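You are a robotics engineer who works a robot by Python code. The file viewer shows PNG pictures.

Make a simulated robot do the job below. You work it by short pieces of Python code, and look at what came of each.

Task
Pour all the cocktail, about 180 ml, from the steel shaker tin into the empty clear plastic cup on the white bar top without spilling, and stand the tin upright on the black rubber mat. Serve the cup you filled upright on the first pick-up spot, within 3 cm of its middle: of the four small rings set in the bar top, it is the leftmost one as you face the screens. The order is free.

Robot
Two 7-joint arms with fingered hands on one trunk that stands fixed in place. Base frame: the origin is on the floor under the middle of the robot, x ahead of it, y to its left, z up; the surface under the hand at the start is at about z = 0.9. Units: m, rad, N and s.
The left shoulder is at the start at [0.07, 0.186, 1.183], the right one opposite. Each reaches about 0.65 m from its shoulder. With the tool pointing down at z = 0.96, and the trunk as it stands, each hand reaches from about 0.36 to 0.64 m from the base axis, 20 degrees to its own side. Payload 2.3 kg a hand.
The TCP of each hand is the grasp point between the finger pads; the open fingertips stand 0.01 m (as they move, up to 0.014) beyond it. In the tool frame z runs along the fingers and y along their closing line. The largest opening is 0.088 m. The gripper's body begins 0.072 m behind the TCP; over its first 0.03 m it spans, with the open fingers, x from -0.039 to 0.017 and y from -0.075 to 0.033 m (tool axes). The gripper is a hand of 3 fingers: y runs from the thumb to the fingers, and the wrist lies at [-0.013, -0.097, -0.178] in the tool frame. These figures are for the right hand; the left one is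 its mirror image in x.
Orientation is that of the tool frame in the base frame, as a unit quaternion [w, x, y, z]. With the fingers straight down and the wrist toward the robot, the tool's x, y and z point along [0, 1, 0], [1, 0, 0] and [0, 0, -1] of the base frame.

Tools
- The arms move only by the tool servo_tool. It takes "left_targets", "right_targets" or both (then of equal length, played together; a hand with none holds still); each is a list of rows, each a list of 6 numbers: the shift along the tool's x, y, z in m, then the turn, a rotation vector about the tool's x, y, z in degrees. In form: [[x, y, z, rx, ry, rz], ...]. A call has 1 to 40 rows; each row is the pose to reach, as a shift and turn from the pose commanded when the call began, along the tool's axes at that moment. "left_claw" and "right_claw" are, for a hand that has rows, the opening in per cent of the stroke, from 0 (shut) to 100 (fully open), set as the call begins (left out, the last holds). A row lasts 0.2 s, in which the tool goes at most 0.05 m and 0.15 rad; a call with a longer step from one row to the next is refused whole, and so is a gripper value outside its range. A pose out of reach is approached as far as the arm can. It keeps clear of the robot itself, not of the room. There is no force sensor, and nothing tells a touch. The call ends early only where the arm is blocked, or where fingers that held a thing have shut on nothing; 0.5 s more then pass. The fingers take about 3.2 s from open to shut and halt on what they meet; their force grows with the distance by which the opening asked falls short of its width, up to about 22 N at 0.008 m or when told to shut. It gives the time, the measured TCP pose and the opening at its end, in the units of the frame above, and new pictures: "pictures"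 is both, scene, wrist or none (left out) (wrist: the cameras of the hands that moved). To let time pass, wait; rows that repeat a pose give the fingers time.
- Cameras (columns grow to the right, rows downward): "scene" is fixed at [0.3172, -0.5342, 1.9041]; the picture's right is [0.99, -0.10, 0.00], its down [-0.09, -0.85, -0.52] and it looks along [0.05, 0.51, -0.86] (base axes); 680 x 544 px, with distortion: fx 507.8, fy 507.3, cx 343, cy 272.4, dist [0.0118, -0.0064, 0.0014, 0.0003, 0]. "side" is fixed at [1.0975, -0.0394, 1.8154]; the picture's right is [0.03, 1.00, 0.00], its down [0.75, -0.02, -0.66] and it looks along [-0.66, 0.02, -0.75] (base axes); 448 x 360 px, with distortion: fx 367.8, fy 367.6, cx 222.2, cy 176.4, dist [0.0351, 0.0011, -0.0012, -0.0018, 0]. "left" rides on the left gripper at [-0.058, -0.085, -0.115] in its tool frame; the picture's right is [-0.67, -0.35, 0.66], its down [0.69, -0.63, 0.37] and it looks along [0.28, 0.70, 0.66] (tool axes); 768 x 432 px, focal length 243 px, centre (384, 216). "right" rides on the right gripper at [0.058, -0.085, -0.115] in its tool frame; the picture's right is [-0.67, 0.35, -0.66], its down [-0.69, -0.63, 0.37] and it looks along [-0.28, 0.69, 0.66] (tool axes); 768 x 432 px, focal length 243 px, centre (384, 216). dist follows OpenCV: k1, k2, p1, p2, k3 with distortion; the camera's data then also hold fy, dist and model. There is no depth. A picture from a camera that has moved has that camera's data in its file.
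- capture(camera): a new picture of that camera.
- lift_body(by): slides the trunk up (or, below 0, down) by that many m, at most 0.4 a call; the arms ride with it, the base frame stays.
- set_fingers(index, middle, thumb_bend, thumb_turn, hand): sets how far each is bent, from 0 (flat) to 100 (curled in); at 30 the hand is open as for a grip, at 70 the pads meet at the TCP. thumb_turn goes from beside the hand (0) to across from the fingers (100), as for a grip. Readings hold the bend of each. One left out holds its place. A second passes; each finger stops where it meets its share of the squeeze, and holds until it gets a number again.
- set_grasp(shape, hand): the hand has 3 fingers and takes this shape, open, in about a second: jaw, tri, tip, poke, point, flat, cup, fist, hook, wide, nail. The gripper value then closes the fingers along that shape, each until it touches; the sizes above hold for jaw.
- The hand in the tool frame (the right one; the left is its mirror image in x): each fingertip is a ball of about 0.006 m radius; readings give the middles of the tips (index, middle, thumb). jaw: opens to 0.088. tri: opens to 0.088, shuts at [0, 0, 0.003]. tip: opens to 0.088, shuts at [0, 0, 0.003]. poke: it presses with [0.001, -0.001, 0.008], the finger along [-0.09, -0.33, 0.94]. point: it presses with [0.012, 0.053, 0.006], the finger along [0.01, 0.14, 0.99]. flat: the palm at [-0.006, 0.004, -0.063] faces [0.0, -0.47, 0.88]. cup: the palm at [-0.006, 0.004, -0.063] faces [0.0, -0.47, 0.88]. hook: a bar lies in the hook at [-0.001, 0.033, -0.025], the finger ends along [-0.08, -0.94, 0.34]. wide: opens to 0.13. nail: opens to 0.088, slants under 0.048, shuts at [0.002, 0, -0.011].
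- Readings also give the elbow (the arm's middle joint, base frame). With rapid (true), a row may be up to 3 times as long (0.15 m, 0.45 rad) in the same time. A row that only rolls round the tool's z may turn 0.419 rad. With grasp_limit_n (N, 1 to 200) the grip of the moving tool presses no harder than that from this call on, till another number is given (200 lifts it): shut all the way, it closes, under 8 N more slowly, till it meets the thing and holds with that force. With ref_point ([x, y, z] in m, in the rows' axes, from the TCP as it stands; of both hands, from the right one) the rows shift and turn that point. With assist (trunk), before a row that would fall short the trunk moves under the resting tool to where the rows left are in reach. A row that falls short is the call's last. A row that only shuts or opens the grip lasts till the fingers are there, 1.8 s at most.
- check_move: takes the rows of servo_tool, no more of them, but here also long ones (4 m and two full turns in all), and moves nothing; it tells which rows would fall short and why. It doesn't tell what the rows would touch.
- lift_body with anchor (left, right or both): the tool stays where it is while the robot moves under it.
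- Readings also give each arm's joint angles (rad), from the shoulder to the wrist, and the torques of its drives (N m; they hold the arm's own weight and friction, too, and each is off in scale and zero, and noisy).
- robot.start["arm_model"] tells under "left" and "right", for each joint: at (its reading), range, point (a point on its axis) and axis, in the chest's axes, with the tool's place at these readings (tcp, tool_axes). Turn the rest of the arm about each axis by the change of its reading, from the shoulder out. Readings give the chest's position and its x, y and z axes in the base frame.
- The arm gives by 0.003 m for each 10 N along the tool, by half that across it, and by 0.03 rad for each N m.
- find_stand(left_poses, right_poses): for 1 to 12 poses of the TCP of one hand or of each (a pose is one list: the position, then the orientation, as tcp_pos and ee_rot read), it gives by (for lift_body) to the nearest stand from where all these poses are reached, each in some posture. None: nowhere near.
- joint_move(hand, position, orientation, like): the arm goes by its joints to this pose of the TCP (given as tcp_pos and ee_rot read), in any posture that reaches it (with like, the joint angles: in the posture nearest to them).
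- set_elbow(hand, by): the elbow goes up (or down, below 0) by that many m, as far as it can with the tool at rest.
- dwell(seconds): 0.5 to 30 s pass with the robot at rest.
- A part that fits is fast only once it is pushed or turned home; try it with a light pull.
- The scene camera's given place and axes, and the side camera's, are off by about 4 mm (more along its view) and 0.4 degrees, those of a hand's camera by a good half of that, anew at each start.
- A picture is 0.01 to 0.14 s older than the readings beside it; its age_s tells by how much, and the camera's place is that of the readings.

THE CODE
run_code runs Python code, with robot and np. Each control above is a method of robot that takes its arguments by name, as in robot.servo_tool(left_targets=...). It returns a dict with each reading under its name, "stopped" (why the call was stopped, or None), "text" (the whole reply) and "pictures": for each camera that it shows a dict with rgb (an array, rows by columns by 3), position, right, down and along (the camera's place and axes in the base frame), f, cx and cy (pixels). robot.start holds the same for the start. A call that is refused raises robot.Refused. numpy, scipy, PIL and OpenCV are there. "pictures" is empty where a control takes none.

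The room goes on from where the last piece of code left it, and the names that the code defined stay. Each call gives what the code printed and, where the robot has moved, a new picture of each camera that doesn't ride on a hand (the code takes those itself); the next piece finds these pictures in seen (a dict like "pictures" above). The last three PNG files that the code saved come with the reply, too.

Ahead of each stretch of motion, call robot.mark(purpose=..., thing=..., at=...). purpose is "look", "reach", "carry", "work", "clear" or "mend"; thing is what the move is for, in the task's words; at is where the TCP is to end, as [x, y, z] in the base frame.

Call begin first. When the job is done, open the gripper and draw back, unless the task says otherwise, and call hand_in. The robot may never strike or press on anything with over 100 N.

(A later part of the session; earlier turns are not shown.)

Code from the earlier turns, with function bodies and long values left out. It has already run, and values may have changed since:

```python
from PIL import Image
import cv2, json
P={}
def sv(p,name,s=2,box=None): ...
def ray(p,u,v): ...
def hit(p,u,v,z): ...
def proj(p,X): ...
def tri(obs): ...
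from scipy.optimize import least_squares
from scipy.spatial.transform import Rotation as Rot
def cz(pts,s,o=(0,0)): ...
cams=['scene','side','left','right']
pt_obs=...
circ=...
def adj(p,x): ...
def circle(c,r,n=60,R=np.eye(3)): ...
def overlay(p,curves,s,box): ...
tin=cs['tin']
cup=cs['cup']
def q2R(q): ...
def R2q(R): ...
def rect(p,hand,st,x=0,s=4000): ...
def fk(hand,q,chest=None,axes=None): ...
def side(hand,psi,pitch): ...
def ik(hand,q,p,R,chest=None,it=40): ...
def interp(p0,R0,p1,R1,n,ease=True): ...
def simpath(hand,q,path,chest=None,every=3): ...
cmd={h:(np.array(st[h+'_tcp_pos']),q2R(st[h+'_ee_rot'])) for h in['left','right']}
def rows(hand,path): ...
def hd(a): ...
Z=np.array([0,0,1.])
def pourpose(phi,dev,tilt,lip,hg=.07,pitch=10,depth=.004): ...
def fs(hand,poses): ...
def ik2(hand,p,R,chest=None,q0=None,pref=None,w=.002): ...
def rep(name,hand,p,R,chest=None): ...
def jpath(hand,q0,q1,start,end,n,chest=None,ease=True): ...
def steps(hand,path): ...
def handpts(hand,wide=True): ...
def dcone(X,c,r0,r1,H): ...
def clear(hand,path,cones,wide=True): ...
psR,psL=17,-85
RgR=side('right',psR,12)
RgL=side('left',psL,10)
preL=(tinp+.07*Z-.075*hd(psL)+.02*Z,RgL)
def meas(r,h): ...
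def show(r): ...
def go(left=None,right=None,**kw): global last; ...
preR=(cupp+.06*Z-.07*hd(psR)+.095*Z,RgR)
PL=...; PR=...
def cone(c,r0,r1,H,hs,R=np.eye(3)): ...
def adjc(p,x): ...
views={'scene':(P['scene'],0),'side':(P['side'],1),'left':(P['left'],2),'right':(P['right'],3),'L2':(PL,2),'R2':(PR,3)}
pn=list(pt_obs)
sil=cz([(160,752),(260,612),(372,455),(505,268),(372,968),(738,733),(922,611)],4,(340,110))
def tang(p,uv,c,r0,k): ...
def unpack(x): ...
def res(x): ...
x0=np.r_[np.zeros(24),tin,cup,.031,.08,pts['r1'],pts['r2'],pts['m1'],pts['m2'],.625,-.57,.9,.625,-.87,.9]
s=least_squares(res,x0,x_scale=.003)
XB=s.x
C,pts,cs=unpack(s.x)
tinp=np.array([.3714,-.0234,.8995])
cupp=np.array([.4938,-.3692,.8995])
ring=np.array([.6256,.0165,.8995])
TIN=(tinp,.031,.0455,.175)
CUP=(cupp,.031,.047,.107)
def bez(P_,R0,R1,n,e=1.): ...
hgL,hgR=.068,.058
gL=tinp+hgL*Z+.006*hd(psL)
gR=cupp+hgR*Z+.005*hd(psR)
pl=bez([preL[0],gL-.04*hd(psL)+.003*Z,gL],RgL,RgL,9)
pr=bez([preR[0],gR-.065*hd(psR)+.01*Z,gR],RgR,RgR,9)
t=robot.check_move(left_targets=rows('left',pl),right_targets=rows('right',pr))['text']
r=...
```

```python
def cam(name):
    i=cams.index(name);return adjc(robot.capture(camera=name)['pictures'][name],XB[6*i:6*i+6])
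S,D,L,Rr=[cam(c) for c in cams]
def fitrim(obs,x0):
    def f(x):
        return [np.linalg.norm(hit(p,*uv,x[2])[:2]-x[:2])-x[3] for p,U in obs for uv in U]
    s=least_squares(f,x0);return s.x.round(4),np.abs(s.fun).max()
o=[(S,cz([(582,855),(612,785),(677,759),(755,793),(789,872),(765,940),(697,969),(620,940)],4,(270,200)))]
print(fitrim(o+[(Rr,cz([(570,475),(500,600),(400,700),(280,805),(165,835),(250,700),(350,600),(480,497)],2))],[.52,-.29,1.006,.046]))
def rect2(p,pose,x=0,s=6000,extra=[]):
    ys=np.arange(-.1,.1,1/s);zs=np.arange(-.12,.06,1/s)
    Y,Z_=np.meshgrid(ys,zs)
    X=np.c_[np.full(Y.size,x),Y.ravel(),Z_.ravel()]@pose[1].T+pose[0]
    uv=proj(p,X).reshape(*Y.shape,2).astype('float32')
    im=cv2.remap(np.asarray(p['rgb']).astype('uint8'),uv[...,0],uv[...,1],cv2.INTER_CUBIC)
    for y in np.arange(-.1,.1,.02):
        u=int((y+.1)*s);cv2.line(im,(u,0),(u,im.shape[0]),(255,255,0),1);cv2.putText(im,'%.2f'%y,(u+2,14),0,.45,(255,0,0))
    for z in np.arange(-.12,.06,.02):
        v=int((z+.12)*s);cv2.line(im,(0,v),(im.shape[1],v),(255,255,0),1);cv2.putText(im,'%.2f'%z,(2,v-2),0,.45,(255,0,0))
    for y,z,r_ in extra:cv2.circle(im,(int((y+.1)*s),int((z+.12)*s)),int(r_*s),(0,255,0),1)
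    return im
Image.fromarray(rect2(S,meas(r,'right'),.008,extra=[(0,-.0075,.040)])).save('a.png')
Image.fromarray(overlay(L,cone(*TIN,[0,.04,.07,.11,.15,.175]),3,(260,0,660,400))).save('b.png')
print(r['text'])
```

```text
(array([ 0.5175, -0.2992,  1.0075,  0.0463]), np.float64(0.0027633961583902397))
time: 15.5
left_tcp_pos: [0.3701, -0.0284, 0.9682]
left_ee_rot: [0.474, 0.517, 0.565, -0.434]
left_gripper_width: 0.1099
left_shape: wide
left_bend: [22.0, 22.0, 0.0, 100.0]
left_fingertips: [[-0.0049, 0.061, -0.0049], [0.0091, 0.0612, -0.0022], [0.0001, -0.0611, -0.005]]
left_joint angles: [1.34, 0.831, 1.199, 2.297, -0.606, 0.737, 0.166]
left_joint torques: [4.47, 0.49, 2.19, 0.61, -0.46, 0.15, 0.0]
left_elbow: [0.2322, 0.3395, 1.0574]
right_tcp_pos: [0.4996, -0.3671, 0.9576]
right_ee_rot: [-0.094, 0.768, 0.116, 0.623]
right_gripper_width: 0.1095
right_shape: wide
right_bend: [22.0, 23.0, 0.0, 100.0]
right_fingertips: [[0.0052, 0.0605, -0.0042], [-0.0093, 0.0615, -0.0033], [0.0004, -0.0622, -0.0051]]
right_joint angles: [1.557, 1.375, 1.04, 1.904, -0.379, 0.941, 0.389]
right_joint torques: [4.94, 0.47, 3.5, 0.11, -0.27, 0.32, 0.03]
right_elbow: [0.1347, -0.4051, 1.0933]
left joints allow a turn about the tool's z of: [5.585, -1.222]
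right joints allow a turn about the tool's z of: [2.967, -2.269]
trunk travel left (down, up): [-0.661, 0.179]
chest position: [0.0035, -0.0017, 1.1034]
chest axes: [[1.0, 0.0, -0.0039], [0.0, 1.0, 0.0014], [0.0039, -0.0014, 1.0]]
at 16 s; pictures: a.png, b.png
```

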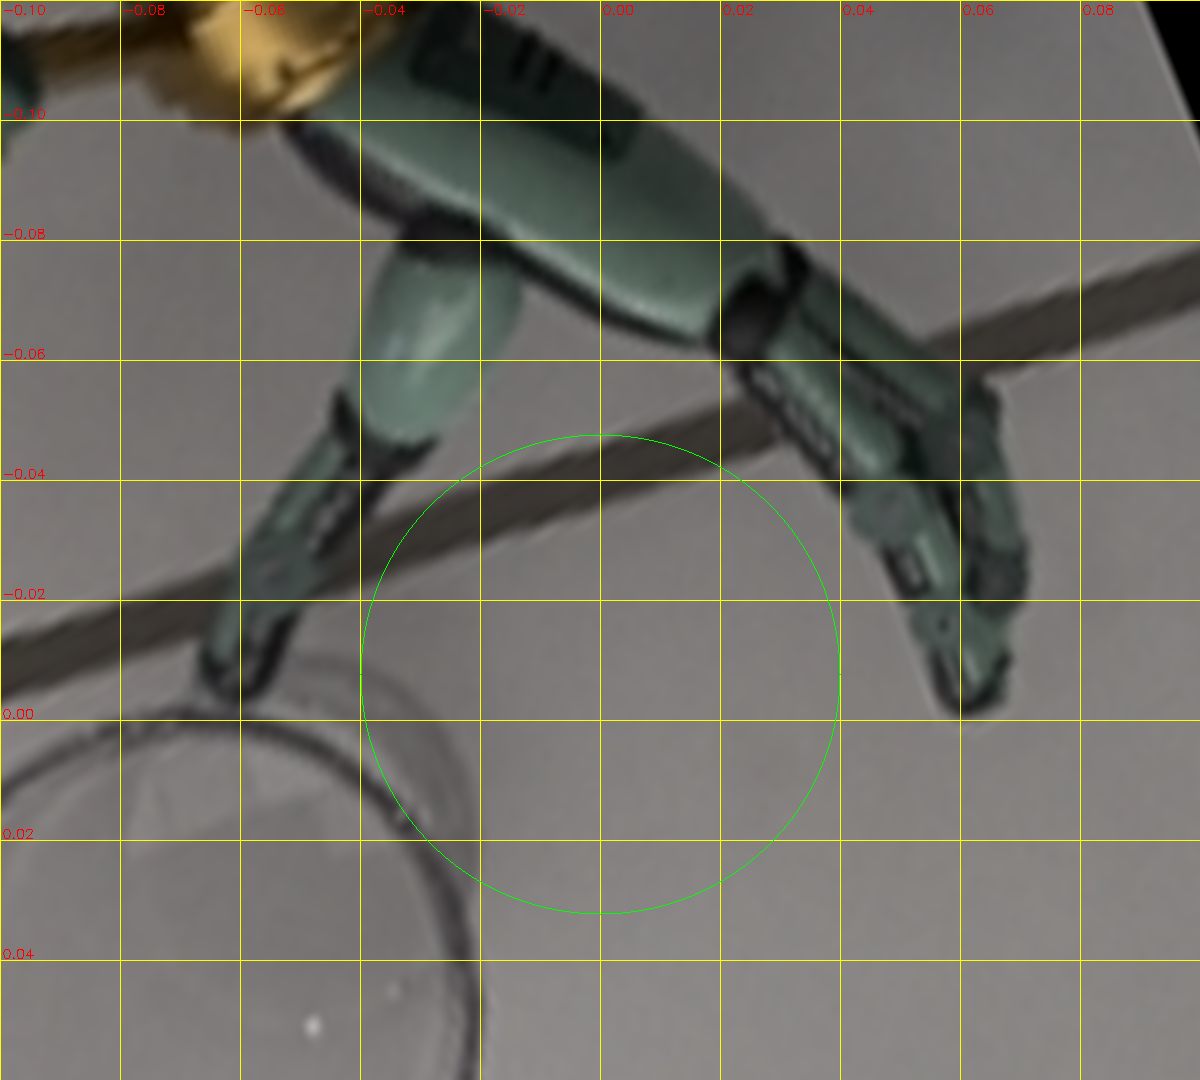

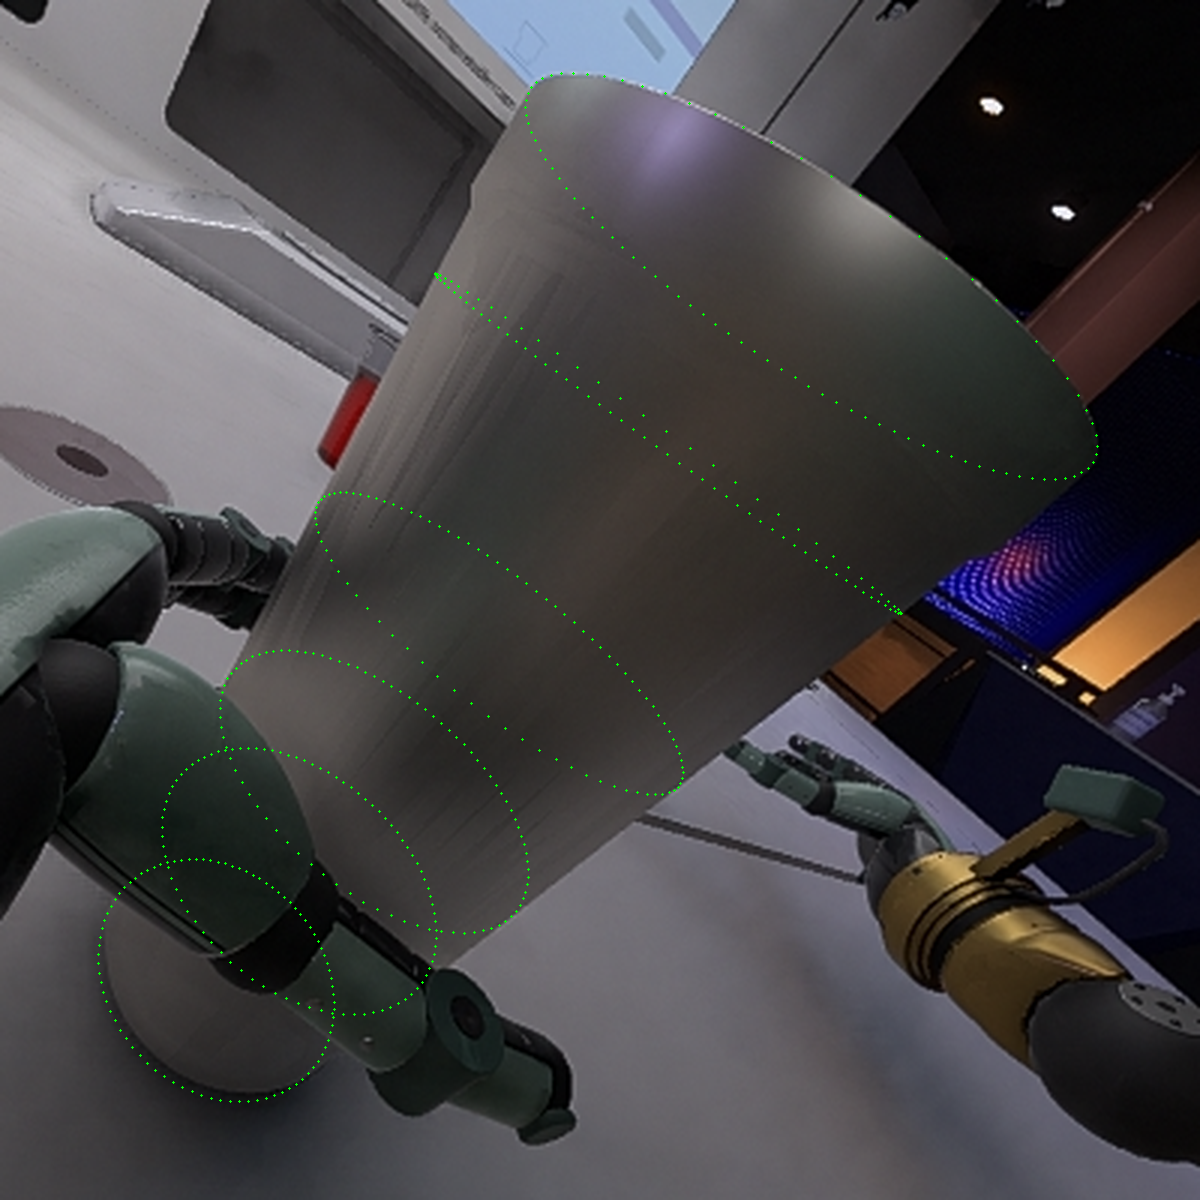

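```python
robot.mark(purpose='reach',thing='steel shaker tin',at=list(map(float,gL)))
gL2=gL+np.array([.0015,-.0015,0])
r=go(left=[(gL2,RgL)]*8,left_claw=0,pictures='wrist')
S,D,L,Rr=[cam(c) for c in cams]
cupp=np.array([.5175,-.2992,.8995])
Image.fromarray(overlay(L,cone(*TIN,[0,.04,.07,.11,.15,.175]),3,(260,0,660,400))).save('a.png')
Image.fromarray(overlay(Rr,cone(cupp,.031,.0462,.1065,[0,.1065]),4,(50,210,400,432))).save('b.png')
Image.fromarray(np.hstack([overlay(S,cone(cupp,.031,.0462,.1065,[0,.1065]),8,(395,375,485,465)),overlay(D,cone(cupp,.031,.0462,.1065,[0,.1065]),12,(90,195,150,255))])).save('c.png')
```

```text
t 17.6 stopped None chest [0.0052, -0.0016, 1.1033]
left [ 0.3733 -0.0293  0.9677] dp [-0.0001  0.0016  0.0002] dR [-0.01  0.02  0.07] w 0.0759 [33.0, 42.0, 34.0, 97.0] [[-0.0048, 0.045, 0.0044], [0.0085, 0.0374, 0.003], [0.0002, -0.0484, 0.0016]] 
  q [1.344, 0.822, 1.201, 2.29, -0.599, 0.737, 0.166] elb [0.2353, 0.3379, 1.0576] tq [4.28, 0.76, 2.64, 1.22, -0.49, -0.03, 0.05]
right [ 0.4998 -0.3672  0.9574] dp [ 0.0012  0.0005 -0.0001] dR [ 0.02 -0.09  0.17] w 0.1095 [22.0, 23.0, 0.0, 100.0] [[0.0052, 0.0605, -0.0042], [-0.0093, 0.0615, -0.0033], [0.0004, -0.0622, -0.0051]] 
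  q [1.557, 1.377, 1.04, 1.906, -0.38, 0.941, 0.389] elb [0.1348, -0.4077, 1.093] tq [5.19, 0.79, 3.56, 0.37, -0.29, 0.36, 0.01]
at 18 s; pictures: scene, side, a.png, b.png, c.png
```

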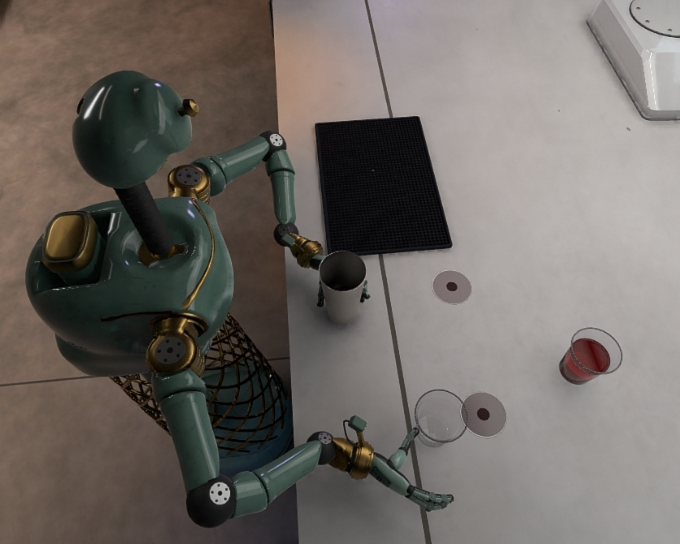

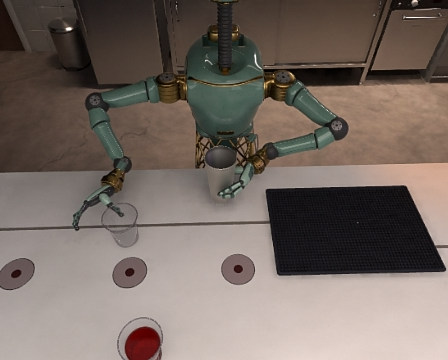

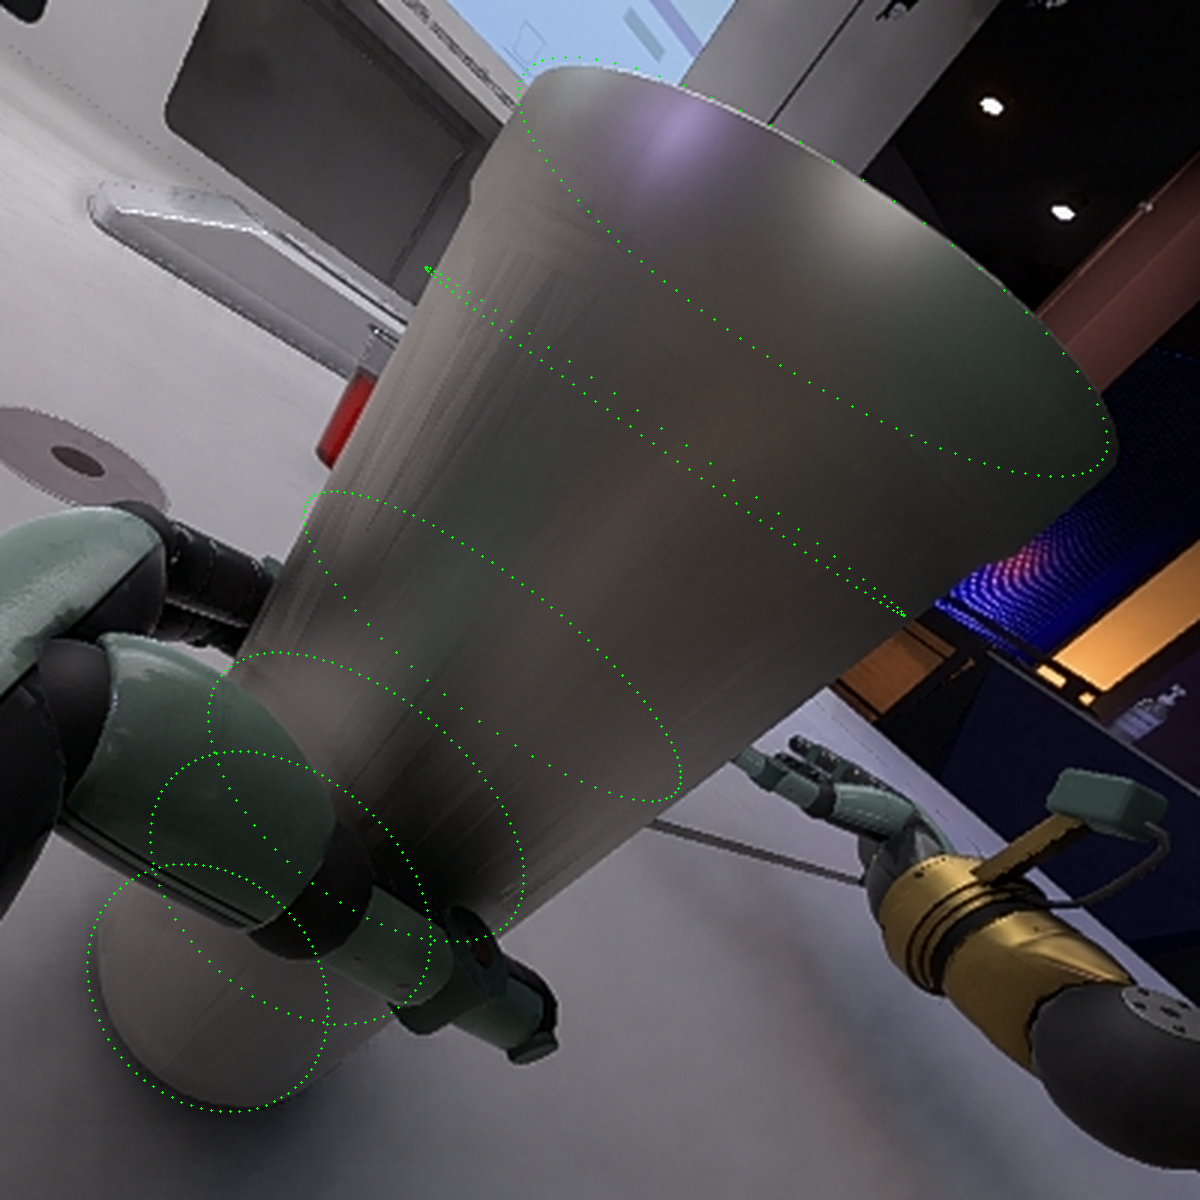

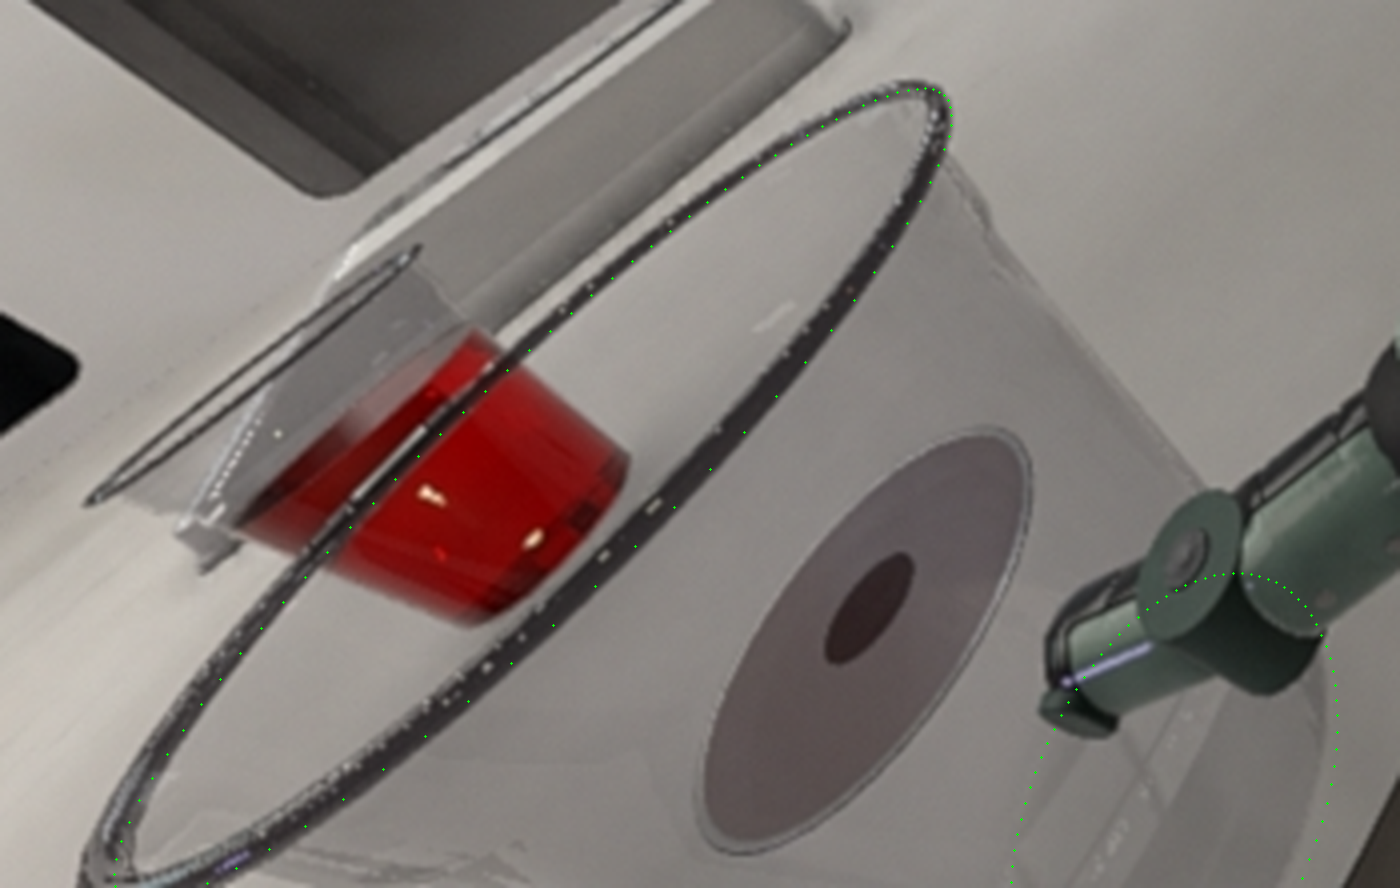

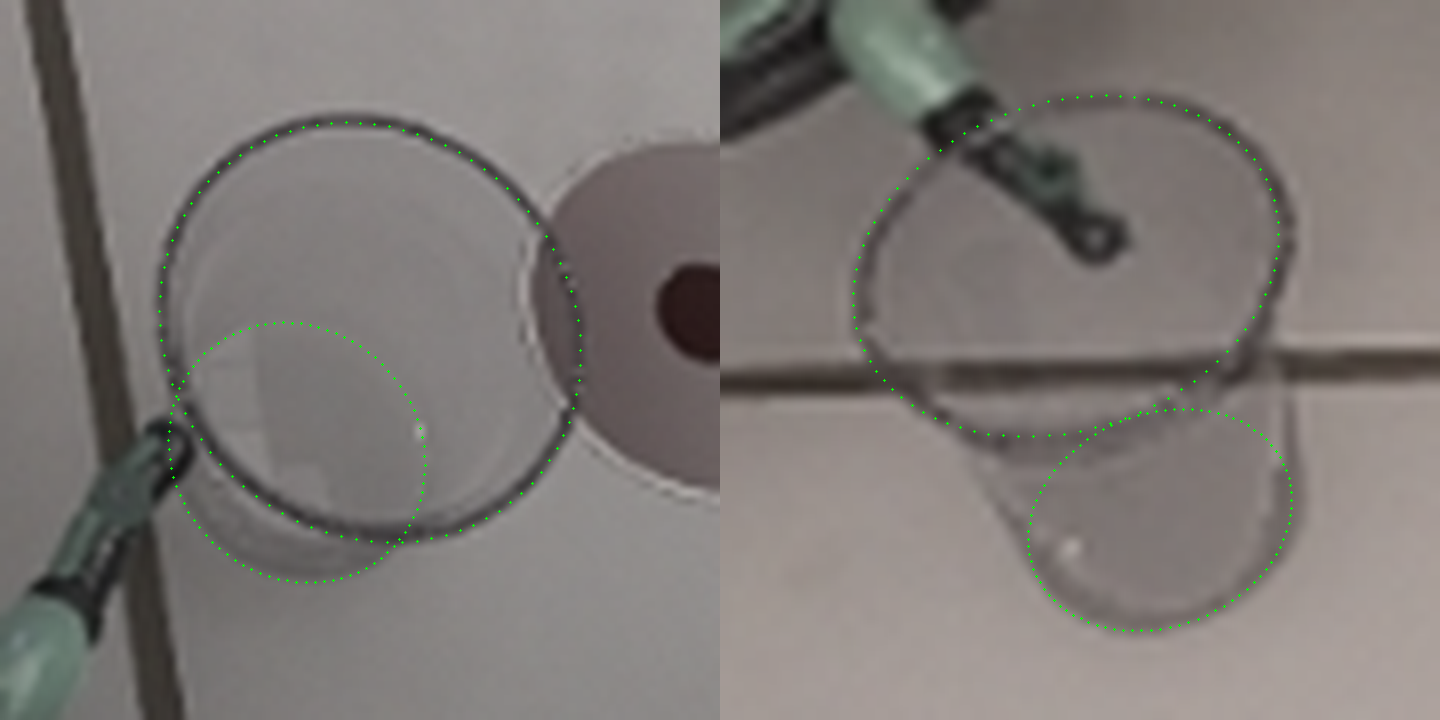

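```python
cupp=np.array([.5178,-.298,.8995]);CUP=(cupp,.031,.045,.107)
def handpts(hand,wide=True):
    w=.071 if wide else .046;zt=-.012 if wide else .002
    segs=[((.012,.027,-.065),(.006,w,zt),.007),((-.012,.03,-.072),(-.01,w+.002,zt-.002),.008),((.005,-.036,-.047),(0,-w,zt),.007),((.008,-.025,-.07),(.008,-.03,-.06),.012),
      ((-.005,.015,-.077),(-.01,-.04,-.105),.015),((-.013,-.055,-.123),(-.013,-.097,-.178),.036),((.058,-.085,-.115),(.063,-.098,-.127),.02)]
    o=[]
    for a,b,r in segs:
        for s in np.linspace(0,1,8):o.append([*(np.array(a)*(1-s)+np.array(b)*s),r])
    o=np.array(o)
    if hand=='left':o[:,0]*=-1
    return o
psR=27;RgR2=side('right',psR,12);gR2=cupp+hgR*Z+.005*hd(psR)
p0=cmd['right'][0]
pr=bez([p0,p0-.03*hd(17),gR2-.085*hd(psR)+.01*hd(psR+90),gR2-.04*hd(psR),gR2],RgR,RgR2,12,.7)
print(clear('right',pr,[CUP]).T,steps('right',pr))
print(robot.check_move(right_targets=rows('right',pr))['text'])
```

```text
[[0.011 0.018 0.027 0.035 0.041 0.044 0.042 0.037 0.028 0.019 0.011 0.006]
 [0.034 0.034 0.034 0.034 0.034 0.034 0.034 0.034 0.034 0.034 0.034 0.034]] (np.float64(0.014), 0.0195)
every row is in reach
right fingertips at the last pose, as now bent (base frame): [[0.546, -0.352, 0.963], [0.546, -0.352, 0.949], [0.49, -0.243, 0.959]]
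at 18 s; pictures: scene, side
```

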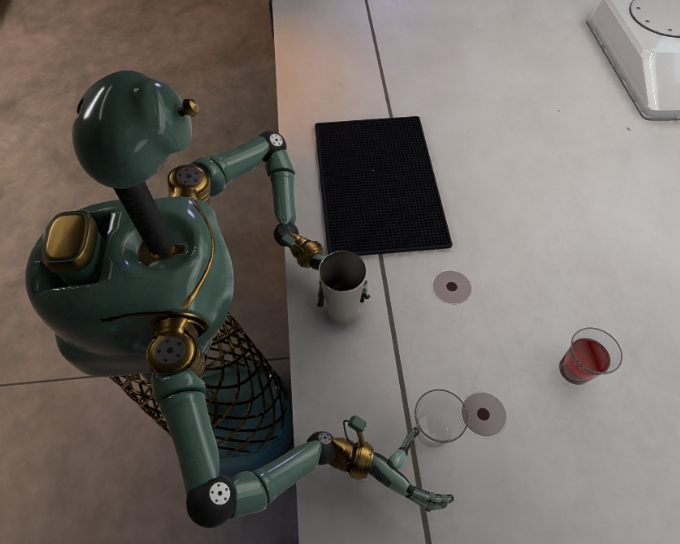

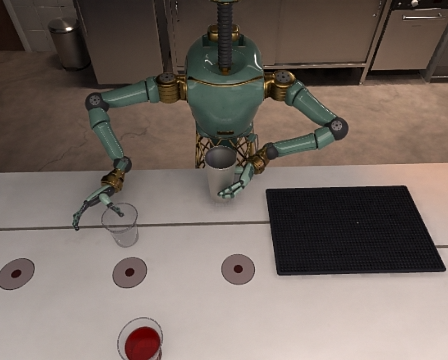

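```python
pr=bez([p0,p0-.016*hd(17),gR2-.068*hd(psR)+.01*hd(psR+90),gR2-.03*hd(psR),gR2],RgR,RgR2,11,.7)
print(clear('right',pr,[CUP]).T[0])
robot.mark(purpose='mend',thing='empty clear plastic cup',at=list(map(float,gR2)))
r=go(right=pr,right_claw=100,pictures='wrist')
S,D,L,Rr=[cam(c) for c in cams]
Image.fromarray(overlay(Rr,cone(cupp,.031,.0462,.107,[0,.107]),3,(150,130,600,432))).save('b.png')
Image.fromarray(overlay(S,cone(cupp,.031,.0462,.107,[0,.107]),7,(350,350,500,490))).save('c.png')
```

```text
[0.009 0.014 0.021 0.028 0.033 0.035 0.032 0.025 0.017 0.01  0.006]
t 20.3 stopped None chest [0.0053, -0.0012, 1.1031]
left [ 0.3733 -0.0292  0.9678] dp [-0.0001  0.0017  0.0003] dR [-0.01  0.02  0.07] w 0.074 [34.0, 43.0, 35.0, 98.0] [[-0.0053, 0.044, 0.004], [0.009, 0.035, 0.0033], [0.0001, -0.0456, 0.0025]] 
  q [1.346, 0.82, 1.201, 2.29, -0.595, 0.738, 0.164] elb [0.2353, 0.3379, 1.0576] tq [4.43, 0.14, 2.69, 0.8, -0.52, -0.05, 0.02]
right [ 0.5231 -0.2958  0.9576] dp [ 0.0008 -0.0001  0.0001] dR [-0.12 -0.01 -0.02] w 0.1293 [13.0, 15.0, 0.0, 100.0] [[0.0055, 0.0706, -0.0121], [-0.0092, 0.0705, -0.0108], [0.0, -0.0704, -0.0128]] 
  q [1.515, 1.23, 1.094, 1.906, -0.386, 0.923, 0.365] elb [0.1644, -0.3962, 1.0888] tq [5.16, -0.16, 3.41, 0.02, -0.32, 0.36, 0.06]
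at 20 s; pictures: scene, side, b.png, c.png
```

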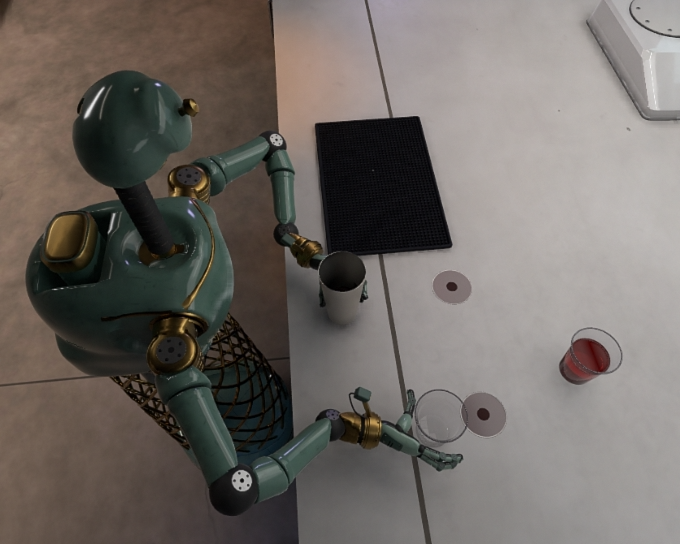

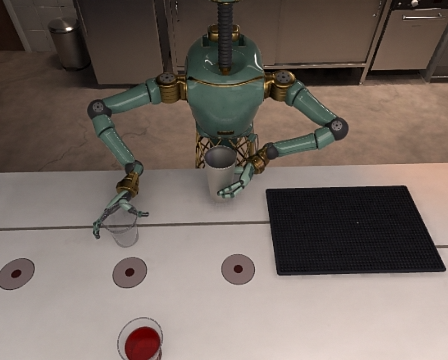

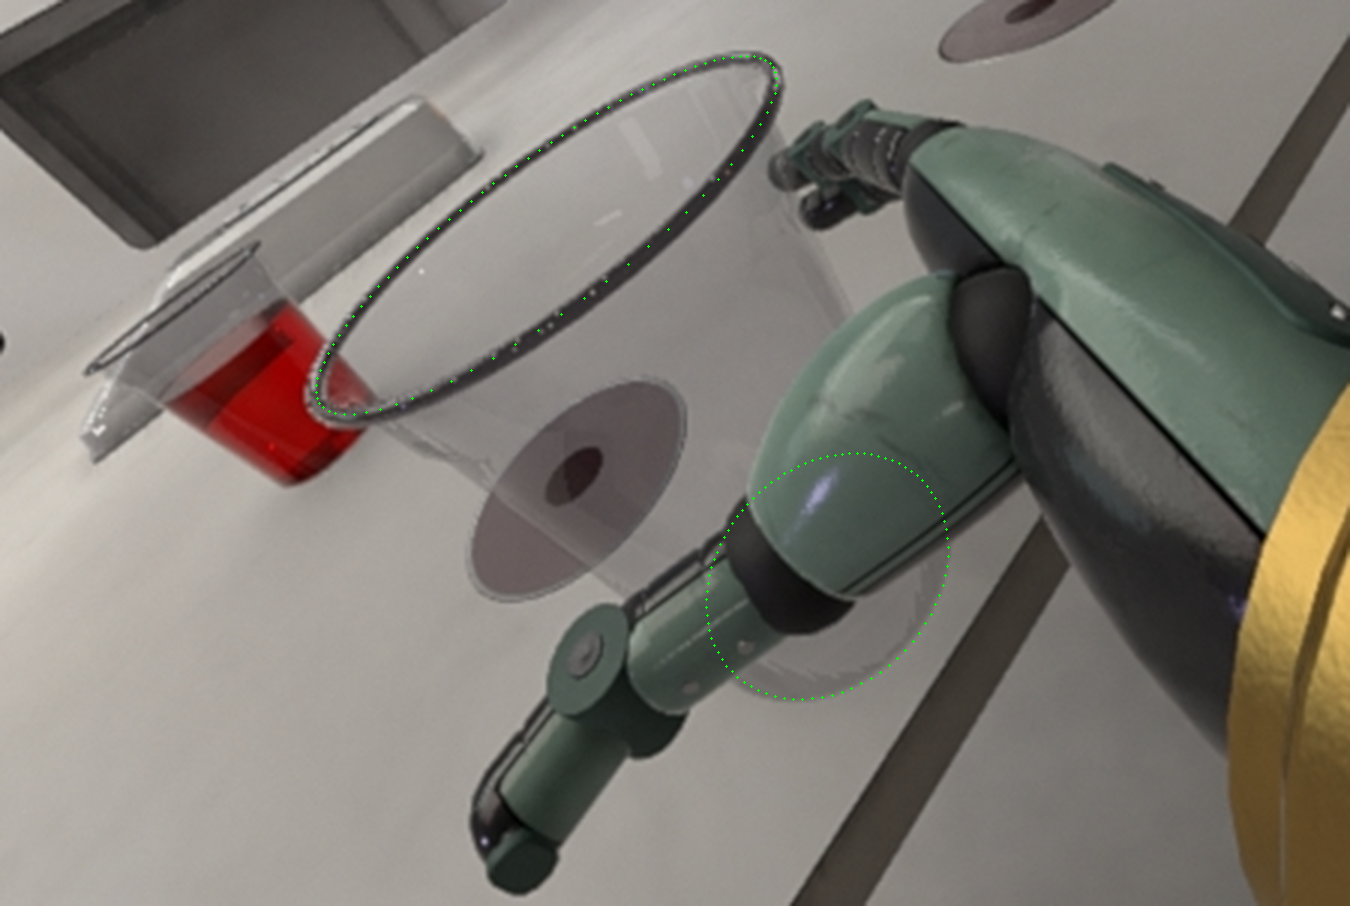

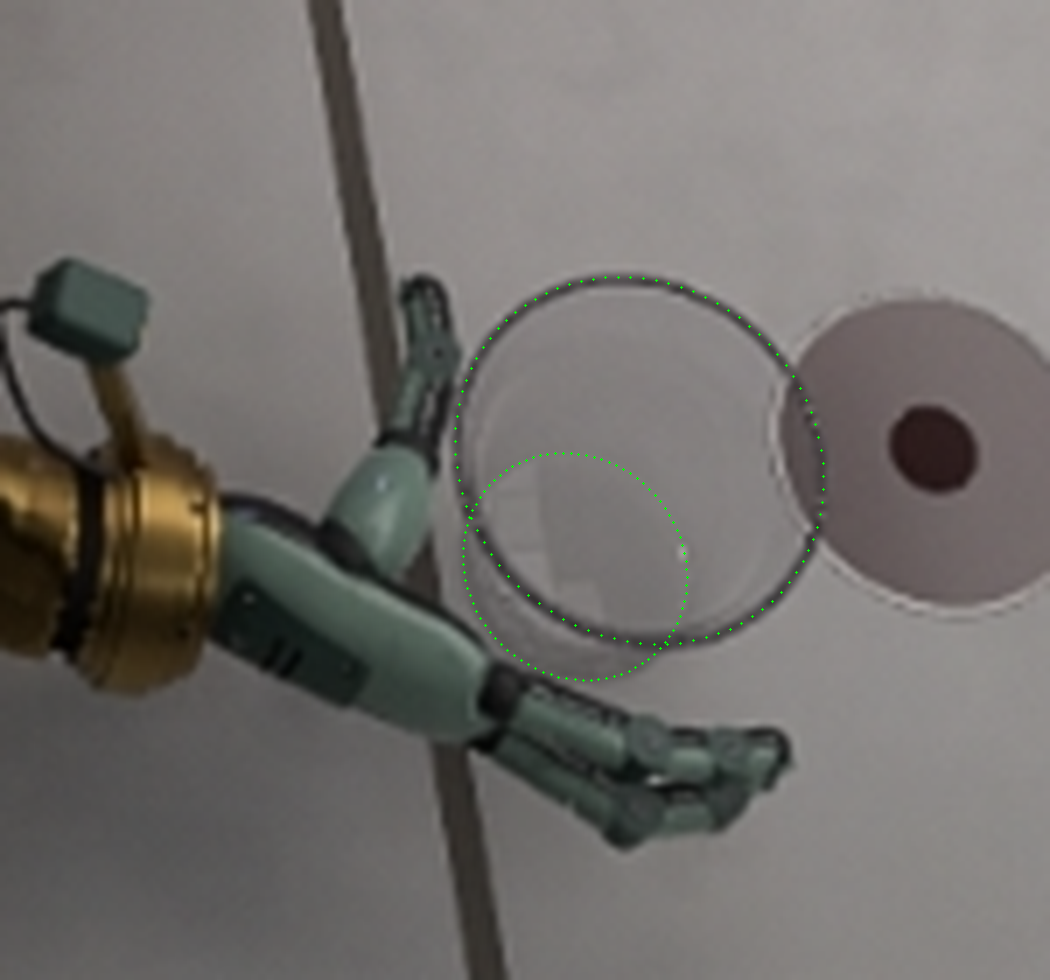

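```python
robot.mark(purpose='reach',thing='empty clear plastic cup',at=list(map(float,gR2)))
r=go(right=[(gR2,RgR2)]*3,right_claw=0,grasp_limit_n=4,pictures='wrist')
S,D,L,Rr=[cam(c) for c in cams]
Image.fromarray(overlay(L,cone(*TIN,[0,.04,.07,.11,.15,.175]),3,(260,0,660,400))).save('a.png')
Image.fromarray(overlay(Rr,cone(cupp,.031,.0462,.107,[0,.107]),3,(150,130,600,432))).save('b.png')
Image.fromarray(overlay(S,cone(cupp,.031,.0462,.107,[0,.107])+cone(*TIN,[0,.175]),5,(300,240,500,490))).save('c.png')
```

```text
t 23.4 stopped None chest [0.0054, -0.0012, 1.1031]
left [ 0.3733 -0.0292  0.9677] dp [-0.0001  0.0017  0.0002] dR [-0.01  0.02  0.07] w 0.074 [34.0, 43.0, 35.0, 98.0] [[-0.004, 0.0443, 0.0039], [0.0089, 0.0362, 0.0039], [0.0001, -0.0456, 0.0025]] 
  q [1.344, 0.82, 1.201, 2.29, -0.597, 0.74, 0.164] elb [0.2358, 0.3404, 1.0542] tq [4.92, 0.33, 2.51, 1.04, -0.43, -0.13, 0.02]
right [ 0.5231 -0.2958  0.9574] dp [ 0.0008 -0.0001 -0.0001] dR [-0.12 -0.01 -0.02] w 0.0727 [39.0, 42.0, 33.0, 98.0] [[0.005, 0.0404, 0.004], [-0.0086, 0.0371, 0.0033], [-0.0005, -0.0473, 0.0018]] 
  q [1.515, 1.23, 1.094, 1.908, -0.386, 0.923, 0.365] elb [0.1644, -0.3962, 1.0888] tq [5.85, 0.27, 3.55, 0.2, -0.25, 0.3, 0.02]
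at 23 s; pictures: scene, side, a.png, b.png, c.png
```

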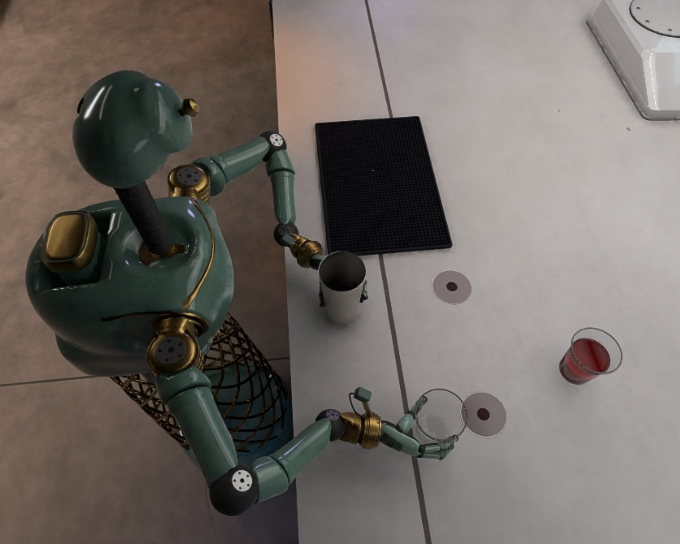

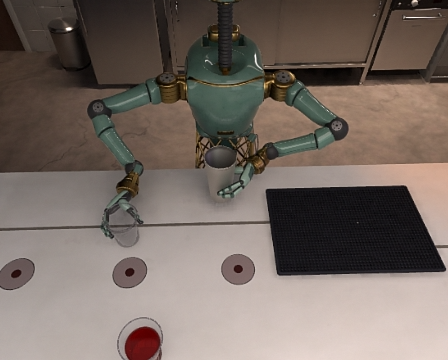

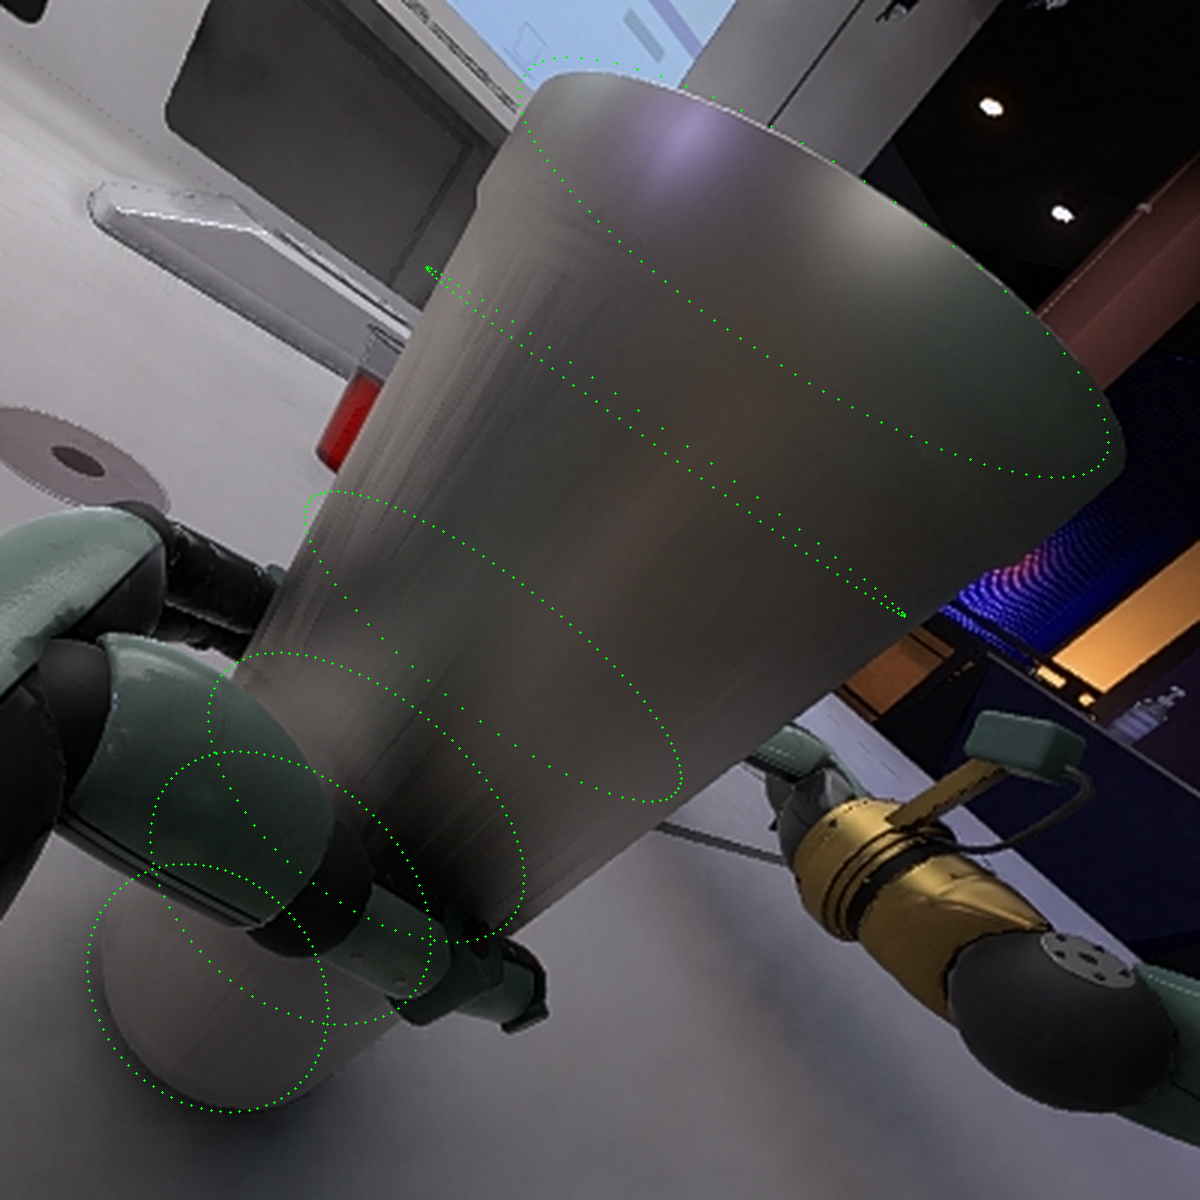

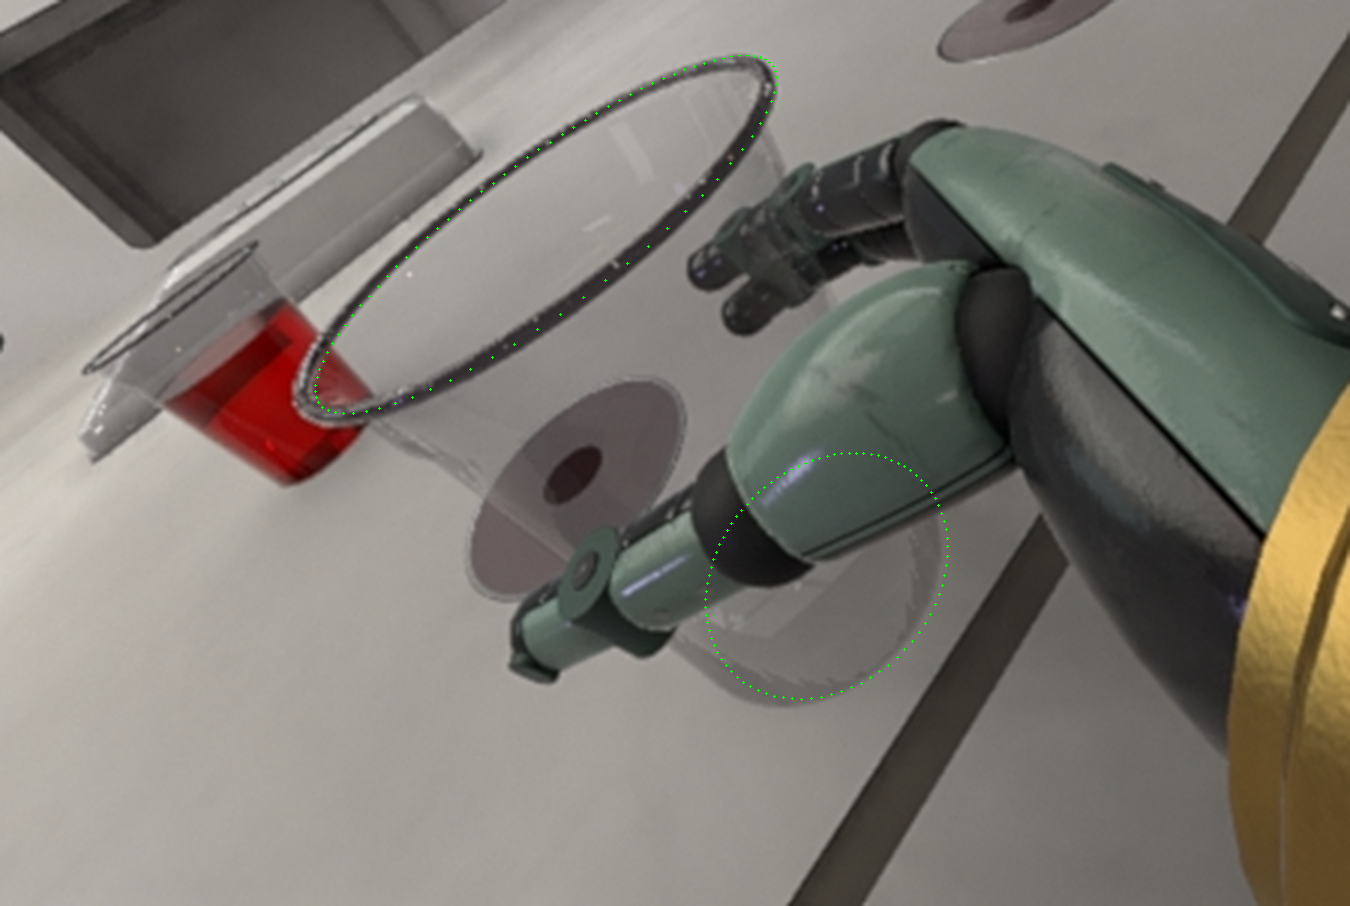

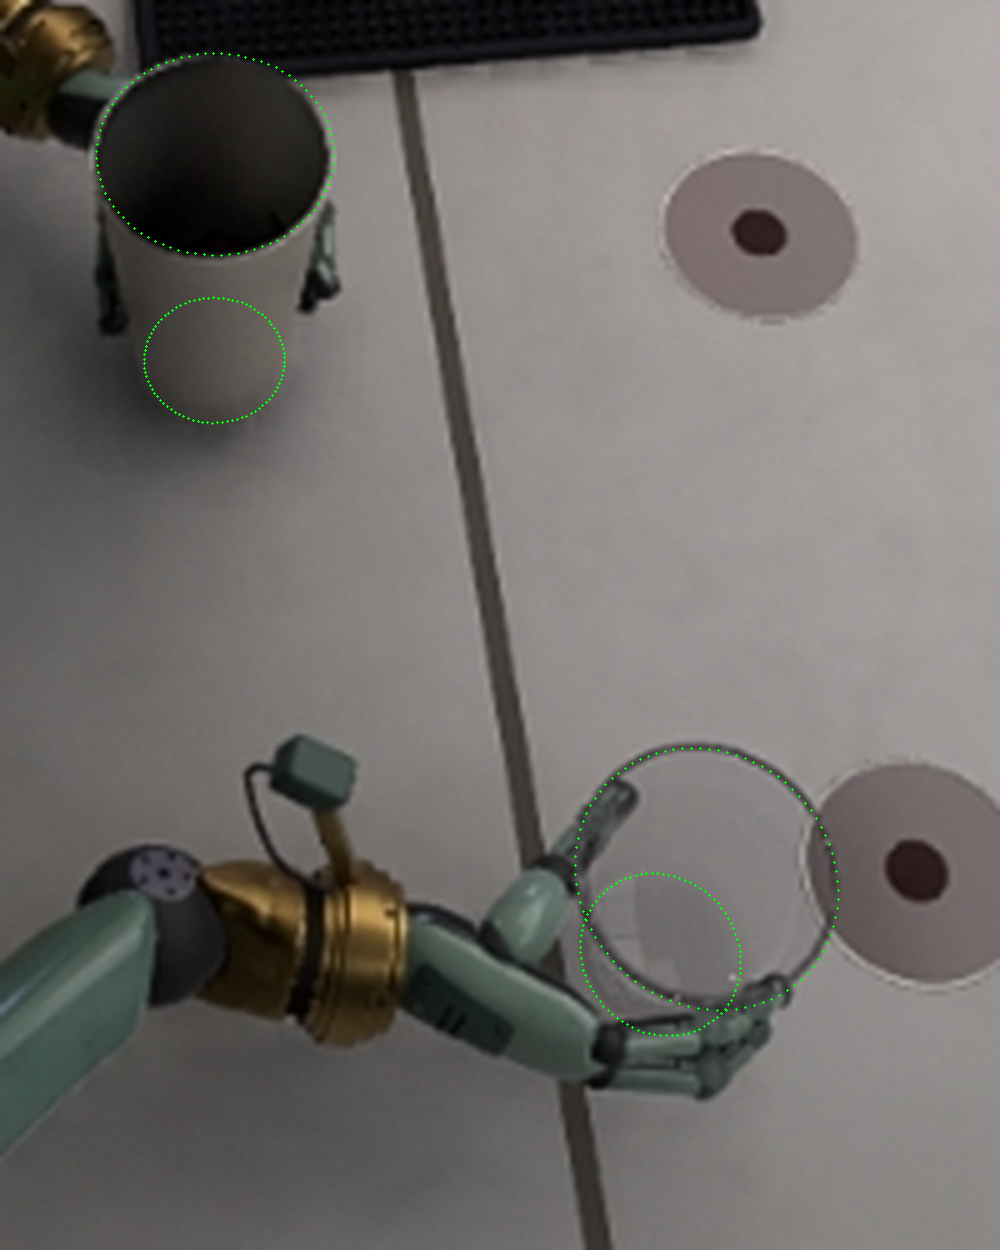

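```python
cupp=np.array([.5168,-.2957,.8995])
Rz=lambda a:Rot.from_rotvec(Z*np.radians(a)).as_matrix()
plR=ring+Rz(15)@(gR2-cupp)+.001*Z;RpR=side('right',42,12)
robot.mark(purpose='carry',thing='empty clear plastic cup to the first pick-up spot, steel shaker tin beside it',at=list(map(float,plR)))
L0=L;R0_=Rr
r=go(bez([gL2,gL2+.02*Z],RgL,RgL,4),bez([gR2,gR2+.02*Z],RgR2,RgR2,4),pictures='wrist')
S,D,L,Rr=[cam(c) for c in cams]
Image.fromarray(overlay(L,cone(tinp+.02*Z,*TIN[1:],[0,.04,.07,.11,.15,.175]),3,(260,0,660,400))).save('a.png')
Image.fromarray(overlay(Rr,cone(cupp+.02*Z,.031,.0462,.107,[0,.107]),3,(150,130,600,432))).save('b.png')
Image.fromarray(overlay(S,cone(cupp+.02*Z,.031,.0462,.107,[0,.107])+cone(tinp+.02*Z,*TIN[1:],[0,.175]),5,(300,230,500,490))).save('c.png')
```

```text
t 24.7 stopped None chest [0.0047, -0.0007, 1.1032]
left [ 0.3719 -0.0297  0.9874] dp [-0.0015  0.0012 -0.0001] dR [-0.01  0.02  0.07] w 0.074 [34.0, 43.0, 36.0, 99.0] [[-0.0052, 0.043, 0.0045], [0.0093, 0.0351, 0.0035], [0.0019, -0.0451, 0.002]] 
  q [1.428, 0.833, 1.201, 2.342, -0.499, 0.75, 0.134] elb [0.2378, 0.3412, 1.0704] tq [6.22, 0.98, 3.95, 0.94, -0.7, 0.31, 0.09]
right [ 0.5238 -0.2967  0.9781] dp [ 0.0015 -0.001   0.0006] dR [-0.16  0.14 -0.03] w 0.073 [39.0, 42.0, 33.0, 98.0] [[0.005, 0.0404, 0.004], [-0.0103, 0.0374, 0.0025], [-0.0005, -0.0473, 0.0018]] 
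  q [1.587, 1.264, 1.101, 1.955, -0.3, 0.908, 0.278] elb [0.1602, -0.3987, 1.0922] tq [5.32, 0.05, 3.78, 0.39, -0.34, 0.35, 0.07]
at 25 s; pictures: scene, side, a.png, b.png, c.png
```

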